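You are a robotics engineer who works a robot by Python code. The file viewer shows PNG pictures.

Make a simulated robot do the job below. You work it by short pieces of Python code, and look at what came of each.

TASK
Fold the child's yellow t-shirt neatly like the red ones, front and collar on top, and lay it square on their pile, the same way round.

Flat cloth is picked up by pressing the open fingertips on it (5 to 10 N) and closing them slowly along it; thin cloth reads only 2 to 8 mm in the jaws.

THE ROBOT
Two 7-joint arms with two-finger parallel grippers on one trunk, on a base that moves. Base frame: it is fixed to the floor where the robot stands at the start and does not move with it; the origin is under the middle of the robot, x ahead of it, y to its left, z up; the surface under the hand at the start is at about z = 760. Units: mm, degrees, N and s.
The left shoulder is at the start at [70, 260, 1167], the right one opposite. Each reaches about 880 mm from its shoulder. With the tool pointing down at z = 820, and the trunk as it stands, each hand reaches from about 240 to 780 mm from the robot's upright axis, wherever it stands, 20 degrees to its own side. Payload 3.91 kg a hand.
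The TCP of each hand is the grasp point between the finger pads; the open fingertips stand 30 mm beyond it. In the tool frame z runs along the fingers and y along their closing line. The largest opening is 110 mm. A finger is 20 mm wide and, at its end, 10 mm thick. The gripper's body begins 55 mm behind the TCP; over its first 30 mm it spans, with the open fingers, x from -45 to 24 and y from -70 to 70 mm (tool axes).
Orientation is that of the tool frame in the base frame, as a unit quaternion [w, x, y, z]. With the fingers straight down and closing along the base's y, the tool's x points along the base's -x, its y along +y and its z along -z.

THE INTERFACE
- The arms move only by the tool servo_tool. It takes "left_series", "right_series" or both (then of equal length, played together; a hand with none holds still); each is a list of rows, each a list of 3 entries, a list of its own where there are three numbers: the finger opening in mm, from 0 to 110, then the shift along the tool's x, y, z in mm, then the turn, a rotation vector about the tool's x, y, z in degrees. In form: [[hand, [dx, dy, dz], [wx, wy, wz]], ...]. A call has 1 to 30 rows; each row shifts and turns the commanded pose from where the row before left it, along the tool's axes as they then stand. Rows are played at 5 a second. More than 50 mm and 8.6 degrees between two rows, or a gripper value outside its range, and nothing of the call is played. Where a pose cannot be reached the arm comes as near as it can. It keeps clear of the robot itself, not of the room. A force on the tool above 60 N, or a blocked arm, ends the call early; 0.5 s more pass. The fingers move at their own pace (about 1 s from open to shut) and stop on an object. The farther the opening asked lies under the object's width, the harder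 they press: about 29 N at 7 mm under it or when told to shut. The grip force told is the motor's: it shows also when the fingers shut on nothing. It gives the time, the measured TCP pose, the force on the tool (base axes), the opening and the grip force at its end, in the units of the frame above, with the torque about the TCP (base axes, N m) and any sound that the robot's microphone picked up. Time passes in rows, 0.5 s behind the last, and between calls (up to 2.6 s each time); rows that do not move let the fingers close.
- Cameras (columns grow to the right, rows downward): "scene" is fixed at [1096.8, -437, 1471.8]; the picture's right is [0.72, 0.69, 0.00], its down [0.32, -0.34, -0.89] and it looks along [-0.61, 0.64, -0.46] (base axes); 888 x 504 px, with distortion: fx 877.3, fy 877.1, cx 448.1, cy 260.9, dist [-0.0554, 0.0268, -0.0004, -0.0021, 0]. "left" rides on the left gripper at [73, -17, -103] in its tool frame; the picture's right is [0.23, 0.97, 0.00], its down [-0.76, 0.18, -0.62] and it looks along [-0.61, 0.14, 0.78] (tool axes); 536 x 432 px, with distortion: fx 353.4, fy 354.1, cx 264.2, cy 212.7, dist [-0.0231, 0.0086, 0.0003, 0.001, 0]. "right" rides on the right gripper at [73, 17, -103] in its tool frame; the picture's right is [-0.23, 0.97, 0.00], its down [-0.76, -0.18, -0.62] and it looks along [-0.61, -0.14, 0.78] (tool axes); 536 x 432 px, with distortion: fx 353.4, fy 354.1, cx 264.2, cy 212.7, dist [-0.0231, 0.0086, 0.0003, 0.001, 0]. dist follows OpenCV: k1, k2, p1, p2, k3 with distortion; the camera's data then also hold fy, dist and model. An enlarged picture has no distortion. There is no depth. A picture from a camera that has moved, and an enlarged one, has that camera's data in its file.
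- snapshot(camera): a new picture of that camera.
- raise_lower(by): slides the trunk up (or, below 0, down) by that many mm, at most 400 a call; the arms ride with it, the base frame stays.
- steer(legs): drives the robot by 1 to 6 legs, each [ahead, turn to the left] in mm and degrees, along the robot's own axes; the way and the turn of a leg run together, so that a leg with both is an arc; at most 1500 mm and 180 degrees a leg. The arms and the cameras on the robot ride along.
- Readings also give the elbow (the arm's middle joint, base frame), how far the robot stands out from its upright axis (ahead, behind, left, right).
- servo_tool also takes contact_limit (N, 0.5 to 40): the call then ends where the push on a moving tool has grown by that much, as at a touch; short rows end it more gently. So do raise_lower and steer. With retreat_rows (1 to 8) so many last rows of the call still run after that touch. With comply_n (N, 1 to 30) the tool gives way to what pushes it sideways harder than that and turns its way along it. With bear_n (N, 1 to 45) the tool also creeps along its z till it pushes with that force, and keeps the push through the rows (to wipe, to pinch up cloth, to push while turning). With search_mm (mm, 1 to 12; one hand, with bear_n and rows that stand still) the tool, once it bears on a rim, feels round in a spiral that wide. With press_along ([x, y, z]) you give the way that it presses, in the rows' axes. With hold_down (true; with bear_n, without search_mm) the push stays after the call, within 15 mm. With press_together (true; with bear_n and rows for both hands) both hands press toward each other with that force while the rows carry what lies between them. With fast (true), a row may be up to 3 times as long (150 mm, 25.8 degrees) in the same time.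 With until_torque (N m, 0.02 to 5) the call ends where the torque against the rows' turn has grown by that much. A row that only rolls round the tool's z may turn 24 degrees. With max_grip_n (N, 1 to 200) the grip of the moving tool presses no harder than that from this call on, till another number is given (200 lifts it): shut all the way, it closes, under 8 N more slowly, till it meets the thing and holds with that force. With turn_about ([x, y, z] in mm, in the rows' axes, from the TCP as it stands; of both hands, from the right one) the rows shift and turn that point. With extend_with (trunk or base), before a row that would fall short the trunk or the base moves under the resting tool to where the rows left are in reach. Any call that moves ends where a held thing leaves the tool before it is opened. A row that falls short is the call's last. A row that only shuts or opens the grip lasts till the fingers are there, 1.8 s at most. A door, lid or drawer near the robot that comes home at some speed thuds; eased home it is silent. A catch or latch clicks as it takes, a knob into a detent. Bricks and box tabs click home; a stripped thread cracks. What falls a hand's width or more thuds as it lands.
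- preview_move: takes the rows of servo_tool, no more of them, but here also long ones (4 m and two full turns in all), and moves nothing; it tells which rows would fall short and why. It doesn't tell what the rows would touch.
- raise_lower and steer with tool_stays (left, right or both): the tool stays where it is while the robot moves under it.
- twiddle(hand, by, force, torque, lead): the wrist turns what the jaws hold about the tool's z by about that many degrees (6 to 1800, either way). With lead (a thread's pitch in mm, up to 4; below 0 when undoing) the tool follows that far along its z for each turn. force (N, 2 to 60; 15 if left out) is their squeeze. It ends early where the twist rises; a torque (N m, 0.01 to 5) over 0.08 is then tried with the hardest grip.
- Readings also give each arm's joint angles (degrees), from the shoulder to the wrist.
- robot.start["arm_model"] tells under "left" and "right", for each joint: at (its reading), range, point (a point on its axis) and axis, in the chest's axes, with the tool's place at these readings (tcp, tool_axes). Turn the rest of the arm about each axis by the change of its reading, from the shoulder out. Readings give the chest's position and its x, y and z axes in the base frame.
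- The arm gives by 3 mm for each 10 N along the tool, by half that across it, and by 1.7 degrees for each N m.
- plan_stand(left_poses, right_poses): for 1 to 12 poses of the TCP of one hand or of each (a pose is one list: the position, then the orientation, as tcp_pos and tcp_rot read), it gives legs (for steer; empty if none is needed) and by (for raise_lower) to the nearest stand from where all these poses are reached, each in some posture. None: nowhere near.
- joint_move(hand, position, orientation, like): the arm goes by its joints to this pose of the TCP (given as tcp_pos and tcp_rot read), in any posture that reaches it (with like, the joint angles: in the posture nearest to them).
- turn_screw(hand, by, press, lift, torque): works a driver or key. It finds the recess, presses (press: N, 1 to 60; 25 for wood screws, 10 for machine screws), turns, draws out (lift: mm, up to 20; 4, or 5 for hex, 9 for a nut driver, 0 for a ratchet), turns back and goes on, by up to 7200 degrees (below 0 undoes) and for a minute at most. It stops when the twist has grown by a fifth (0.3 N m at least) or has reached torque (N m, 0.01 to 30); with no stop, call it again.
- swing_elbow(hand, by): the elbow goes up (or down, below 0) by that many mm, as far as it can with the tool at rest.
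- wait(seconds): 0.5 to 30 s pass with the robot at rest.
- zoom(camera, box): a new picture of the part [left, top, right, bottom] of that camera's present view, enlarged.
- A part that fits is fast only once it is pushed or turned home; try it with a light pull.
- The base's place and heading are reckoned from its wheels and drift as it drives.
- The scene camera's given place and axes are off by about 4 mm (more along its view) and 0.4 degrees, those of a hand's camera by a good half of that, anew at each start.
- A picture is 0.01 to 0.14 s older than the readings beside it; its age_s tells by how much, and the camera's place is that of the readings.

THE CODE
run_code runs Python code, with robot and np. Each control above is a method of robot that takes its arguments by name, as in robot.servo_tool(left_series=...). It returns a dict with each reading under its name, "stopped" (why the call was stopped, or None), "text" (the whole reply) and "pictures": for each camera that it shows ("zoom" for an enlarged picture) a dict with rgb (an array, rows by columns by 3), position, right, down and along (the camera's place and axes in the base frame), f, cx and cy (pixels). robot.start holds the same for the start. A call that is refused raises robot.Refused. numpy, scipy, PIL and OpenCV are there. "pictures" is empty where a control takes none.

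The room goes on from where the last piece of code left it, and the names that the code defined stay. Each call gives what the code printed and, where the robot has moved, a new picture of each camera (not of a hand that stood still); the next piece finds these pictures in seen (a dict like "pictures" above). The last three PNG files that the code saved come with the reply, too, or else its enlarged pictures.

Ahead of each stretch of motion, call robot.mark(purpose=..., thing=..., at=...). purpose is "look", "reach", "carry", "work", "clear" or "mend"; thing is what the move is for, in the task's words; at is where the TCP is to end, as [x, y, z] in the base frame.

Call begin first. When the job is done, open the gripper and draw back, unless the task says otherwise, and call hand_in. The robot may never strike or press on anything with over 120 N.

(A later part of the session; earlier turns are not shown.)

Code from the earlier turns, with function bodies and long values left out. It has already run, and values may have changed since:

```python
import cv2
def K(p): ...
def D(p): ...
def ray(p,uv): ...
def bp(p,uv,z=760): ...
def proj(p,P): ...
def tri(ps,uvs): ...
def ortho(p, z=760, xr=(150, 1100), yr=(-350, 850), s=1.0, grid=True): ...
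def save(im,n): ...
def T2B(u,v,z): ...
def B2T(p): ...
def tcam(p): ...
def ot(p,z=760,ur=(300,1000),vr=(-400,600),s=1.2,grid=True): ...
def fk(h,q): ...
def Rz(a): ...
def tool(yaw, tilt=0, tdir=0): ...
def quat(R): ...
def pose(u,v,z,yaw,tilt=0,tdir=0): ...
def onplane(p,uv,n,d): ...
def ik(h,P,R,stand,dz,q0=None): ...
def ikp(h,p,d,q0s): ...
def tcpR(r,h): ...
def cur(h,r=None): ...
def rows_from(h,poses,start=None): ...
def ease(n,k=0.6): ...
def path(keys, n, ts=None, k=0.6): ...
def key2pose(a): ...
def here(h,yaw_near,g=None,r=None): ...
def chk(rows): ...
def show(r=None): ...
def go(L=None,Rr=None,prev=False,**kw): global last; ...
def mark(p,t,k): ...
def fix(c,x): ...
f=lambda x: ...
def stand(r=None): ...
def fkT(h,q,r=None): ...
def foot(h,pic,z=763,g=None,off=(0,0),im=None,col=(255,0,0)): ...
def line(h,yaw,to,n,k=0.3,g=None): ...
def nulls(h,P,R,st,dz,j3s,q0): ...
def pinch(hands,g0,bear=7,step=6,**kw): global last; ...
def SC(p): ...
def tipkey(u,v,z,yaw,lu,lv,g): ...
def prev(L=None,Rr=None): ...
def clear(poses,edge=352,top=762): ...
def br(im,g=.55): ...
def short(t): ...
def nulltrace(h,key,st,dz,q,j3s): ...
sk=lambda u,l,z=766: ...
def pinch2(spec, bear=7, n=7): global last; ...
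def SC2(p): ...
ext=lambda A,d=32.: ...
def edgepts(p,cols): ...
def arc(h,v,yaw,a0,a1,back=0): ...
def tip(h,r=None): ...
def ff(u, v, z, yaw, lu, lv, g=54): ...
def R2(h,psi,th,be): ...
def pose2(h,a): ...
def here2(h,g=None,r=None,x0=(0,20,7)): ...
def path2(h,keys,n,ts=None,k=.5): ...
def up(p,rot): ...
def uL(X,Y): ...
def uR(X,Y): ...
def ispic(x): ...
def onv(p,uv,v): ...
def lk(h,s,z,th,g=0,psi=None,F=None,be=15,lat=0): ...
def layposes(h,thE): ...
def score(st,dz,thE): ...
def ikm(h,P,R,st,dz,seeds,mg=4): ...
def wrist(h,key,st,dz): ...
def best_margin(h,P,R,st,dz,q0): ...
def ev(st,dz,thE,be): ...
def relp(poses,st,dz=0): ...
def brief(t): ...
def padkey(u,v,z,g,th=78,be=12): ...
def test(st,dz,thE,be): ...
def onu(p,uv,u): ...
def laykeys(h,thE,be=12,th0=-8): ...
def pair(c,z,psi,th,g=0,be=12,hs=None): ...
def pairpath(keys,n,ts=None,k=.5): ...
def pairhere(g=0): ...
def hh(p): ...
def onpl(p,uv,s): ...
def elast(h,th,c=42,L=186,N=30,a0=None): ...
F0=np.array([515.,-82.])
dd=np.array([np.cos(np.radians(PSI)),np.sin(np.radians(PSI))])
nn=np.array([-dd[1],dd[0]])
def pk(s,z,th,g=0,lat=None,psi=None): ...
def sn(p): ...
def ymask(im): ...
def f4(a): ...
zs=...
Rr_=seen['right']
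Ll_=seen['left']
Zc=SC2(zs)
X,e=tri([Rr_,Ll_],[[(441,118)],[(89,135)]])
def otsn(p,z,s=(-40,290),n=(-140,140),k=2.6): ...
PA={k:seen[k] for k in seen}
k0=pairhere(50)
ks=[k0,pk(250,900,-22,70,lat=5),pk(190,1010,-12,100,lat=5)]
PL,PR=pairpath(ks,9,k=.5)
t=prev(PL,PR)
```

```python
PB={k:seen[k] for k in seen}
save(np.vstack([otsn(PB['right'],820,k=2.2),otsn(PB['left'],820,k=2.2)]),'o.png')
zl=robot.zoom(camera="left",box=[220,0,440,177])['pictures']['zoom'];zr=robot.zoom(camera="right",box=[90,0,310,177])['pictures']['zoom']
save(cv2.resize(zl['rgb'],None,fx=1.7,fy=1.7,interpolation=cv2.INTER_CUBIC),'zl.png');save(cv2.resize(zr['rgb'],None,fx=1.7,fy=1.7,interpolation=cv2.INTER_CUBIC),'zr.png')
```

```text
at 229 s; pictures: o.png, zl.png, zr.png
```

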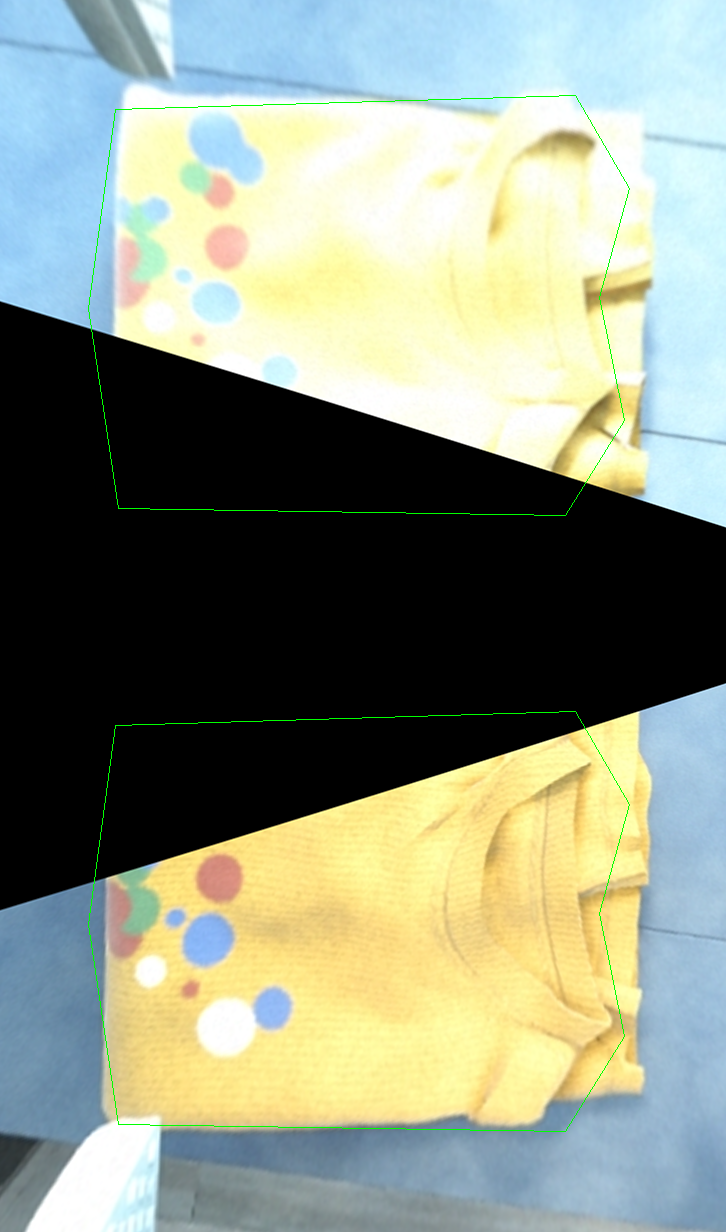

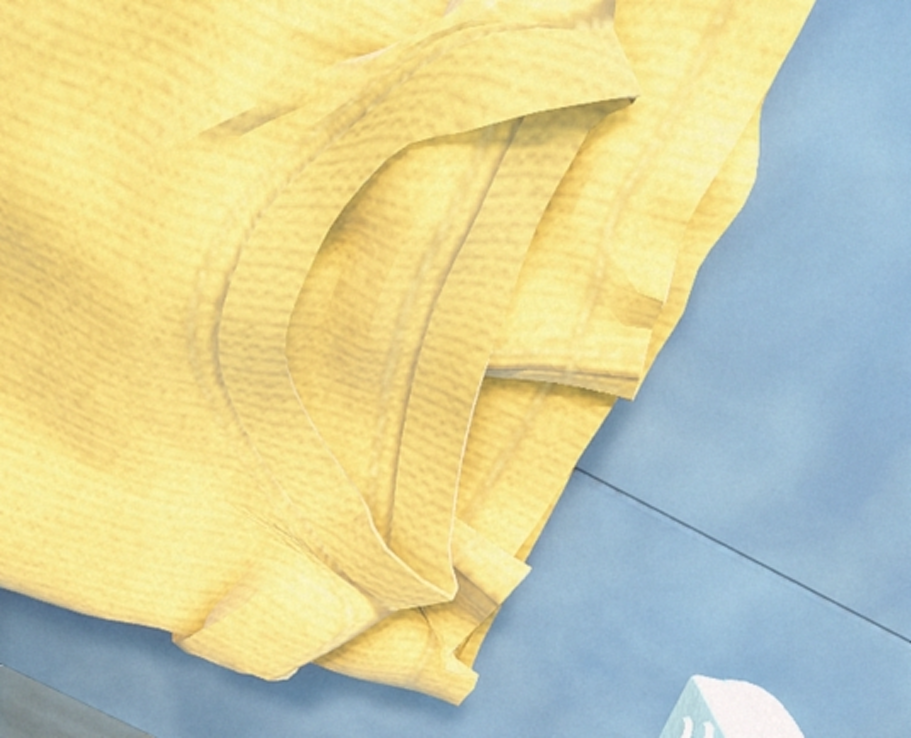

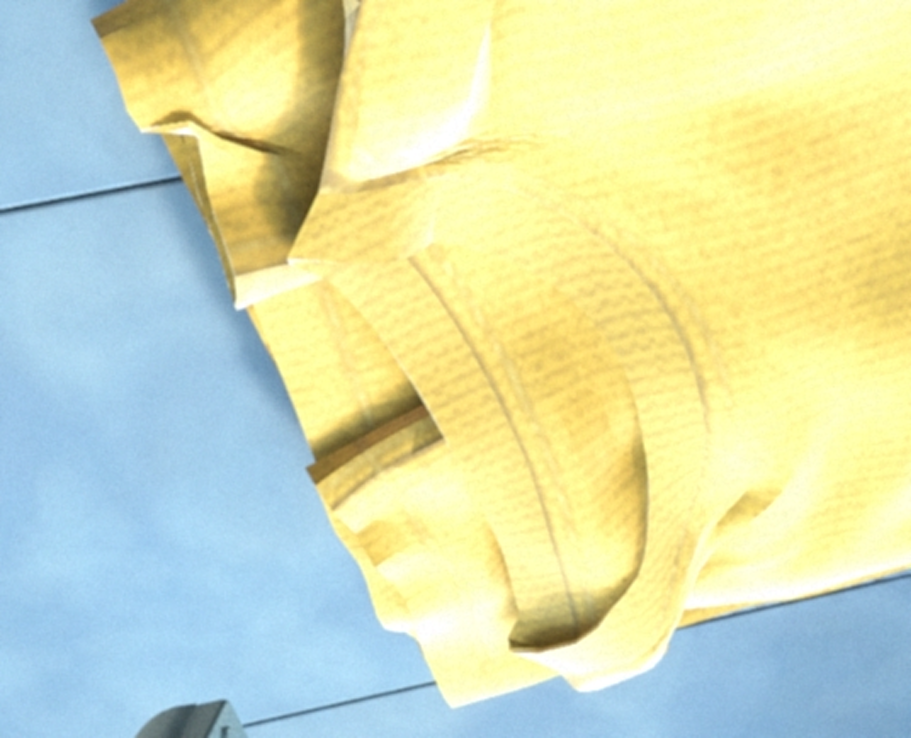

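```python
def z17(a):return [((a[0]+.5)/1.7-.5,(a[1]+.5)/1.7-.5)]
for n_,a,b in(('near collar tip',(455,598),(290,260)),('far collar tip',(636,98),(510,648)),('flap tip',(634,398),(308,469)),('near flap tip',(528,570),(238,308)),('near hem corner',(460,703),(93,22)),('neck/flap',(487,368),(443,440)),('front neck mid',(287,345),(640,420)),('back neck seam',(392,550),(410,258))):
    X,e=tri([zl,zr],[z17(a),z17(b)]);print(n_,sn(B2T(X)),e)
for n_,a,b in(('blue dot',(162,47),(364,34)),('red dot',(168,18),(359,61)),('blue2',(189,87),(331,8))):
    X,e=tri([PB['left'],PB['right']],[[a],[b]]);print(n_,sn(B2T(X)),e)
X,e=tri([PA['left'],zr],[[(308,60)],z17((452,706))]);print('far hem corner',sn(B2T(X)),e)
X,e=tri([PA['left'],zr],[[(167,35)],z17((655,665))]);print('far shoulder',sn(B2T(X)),e)
X,e=tri([PA['left'],zl],[[(231,101)],z17((636,98))]);print('far collar tip',sn(B2T(X)),e)
Sx=SC2(PB['scene']);print([sn(B2T(bp(Sx,[uv],828))[0]) for uv in((306,449),(459,486))])
```

```text
near collar tip [237.3 -38.5 829.9] [0.3, 0.3]
far collar tip [229.2  74.1 823. ] [0.9, 0.9]
flap tip [256.8  14.5 812. ] [0.5, 0.5]
near flap tip [251.9 -29.7 821.8] [0.8, 0.8]
near hem corner [253.4 -82.2 812.5] [0.5, 0.5]
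neck/flap [223.9  14.  820.7] [1.0, 1.0]
front neck mid [181.1  14.  840.1] [0.4, 0.4]
back neck seam [216.9 -31.3 830.4] [1.4, 1.4]
blue dot [ 60.   -1.3 828.8] [1.4, 1.4]
red dot [ 63.8  24.7 825.4] [1.4, 1.4]
blue2 [ 88.5 -32.4 828.6] [1.5, 1.5]
far hem corner [253.6  99.5 806.2] [0.1, 0.1]
far shoulder [195.9  92.2 827.3] [0.2, 0.2]
far collar tip [228.6  73.4 821.6] [0.3, 0.3]
[array([ 17.7, -86.7, 828. ]), array([ 21.6,  95.3, 828. ])]
at 229 s; pictures: none, as the robot has not moved
```

```python
pts=[T2B(607.4,-316.5,788),T2B(502.6,-331,789.1),T2B(456.4,-311.4,794.1),T2B(645,-286,794)]
ims=[]
for h in('right','left'):
    im=br(PA[h]['rgb']).copy()
    for a in proj(PA[h],pts):
        if abs(a).max()<2000: cv2.circle(im,tuple(int(round(x)) for x in a),4,(0,255,0),1)
    ims.append(cv2.resize(im[:260,150:400],None,fx=2,fy=2,interpolation=cv2.INTER_CUBIC))
save(np.hstack(ims),'h.png')
w=robot.wait(seconds=2);print(w['text'][-300:])
Ln=robot.snapshot(camera='left')['pictures']['left'];Sn=robot.zoom(camera='scene',box=[230,380,480,504])['pictures']['zoom']
print((ymask(Ln['rgb'])^ymask(PB['left']['rgb']))[:180].sum(),ymask(Ln['rgb'])[:180].sum())
save(Ln['rgb'],'l.png');save(Sn['rgb'],'z.png')
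```

```text
123.8]
right_elbow: [312.0, -334.0, 1312.0]
trunk travel left (down, up): [-677.0, 263.0]
robot x, y, heading: [176.2, 118.2, -45.5]
stands out: [590.0, 280.0, 510.0, 320.0]
chest position: [173.7, 117.0, 1167.4]
chest axes: [[0.7022, -0.7119, -0.0002], [0.7119, 0.7022, -0.0001], [0.0002, 0.0, 1.0]]
148 34958
at 231 s; pictures: scene, h.png, l.png, z.png
```

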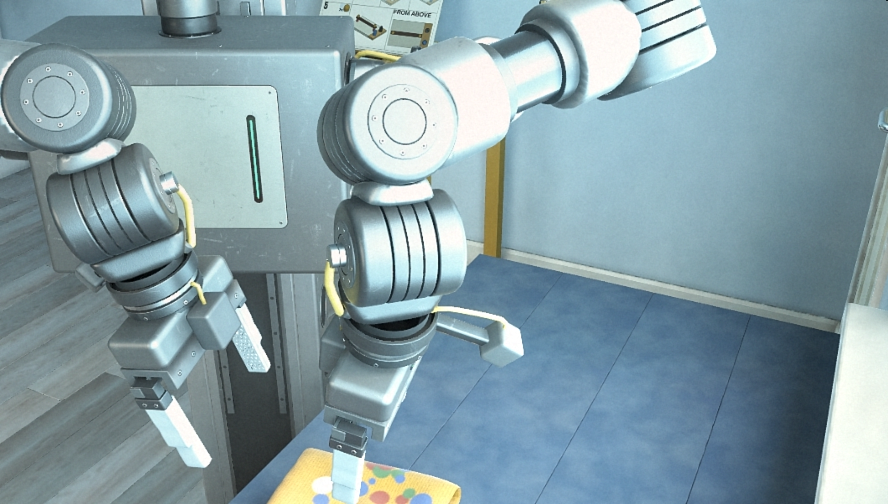

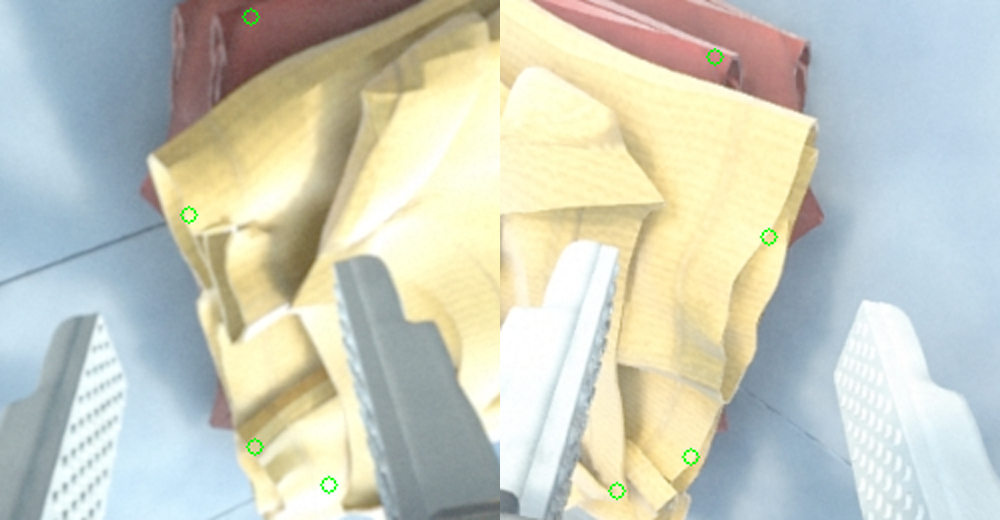

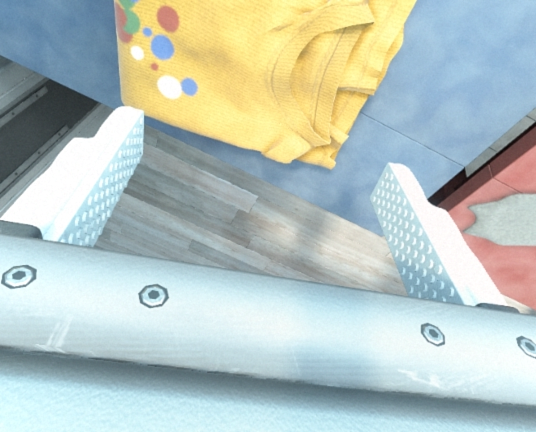

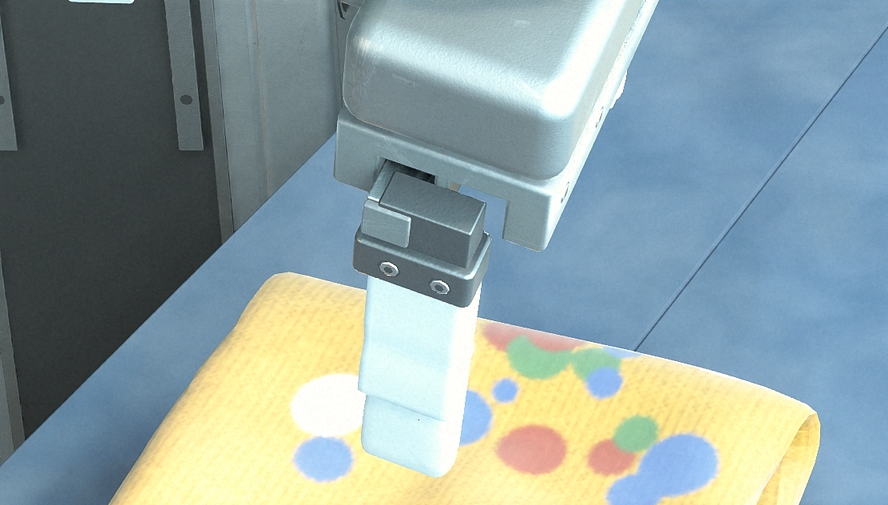

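Request:
hand_in()

```text
Handed in.
```

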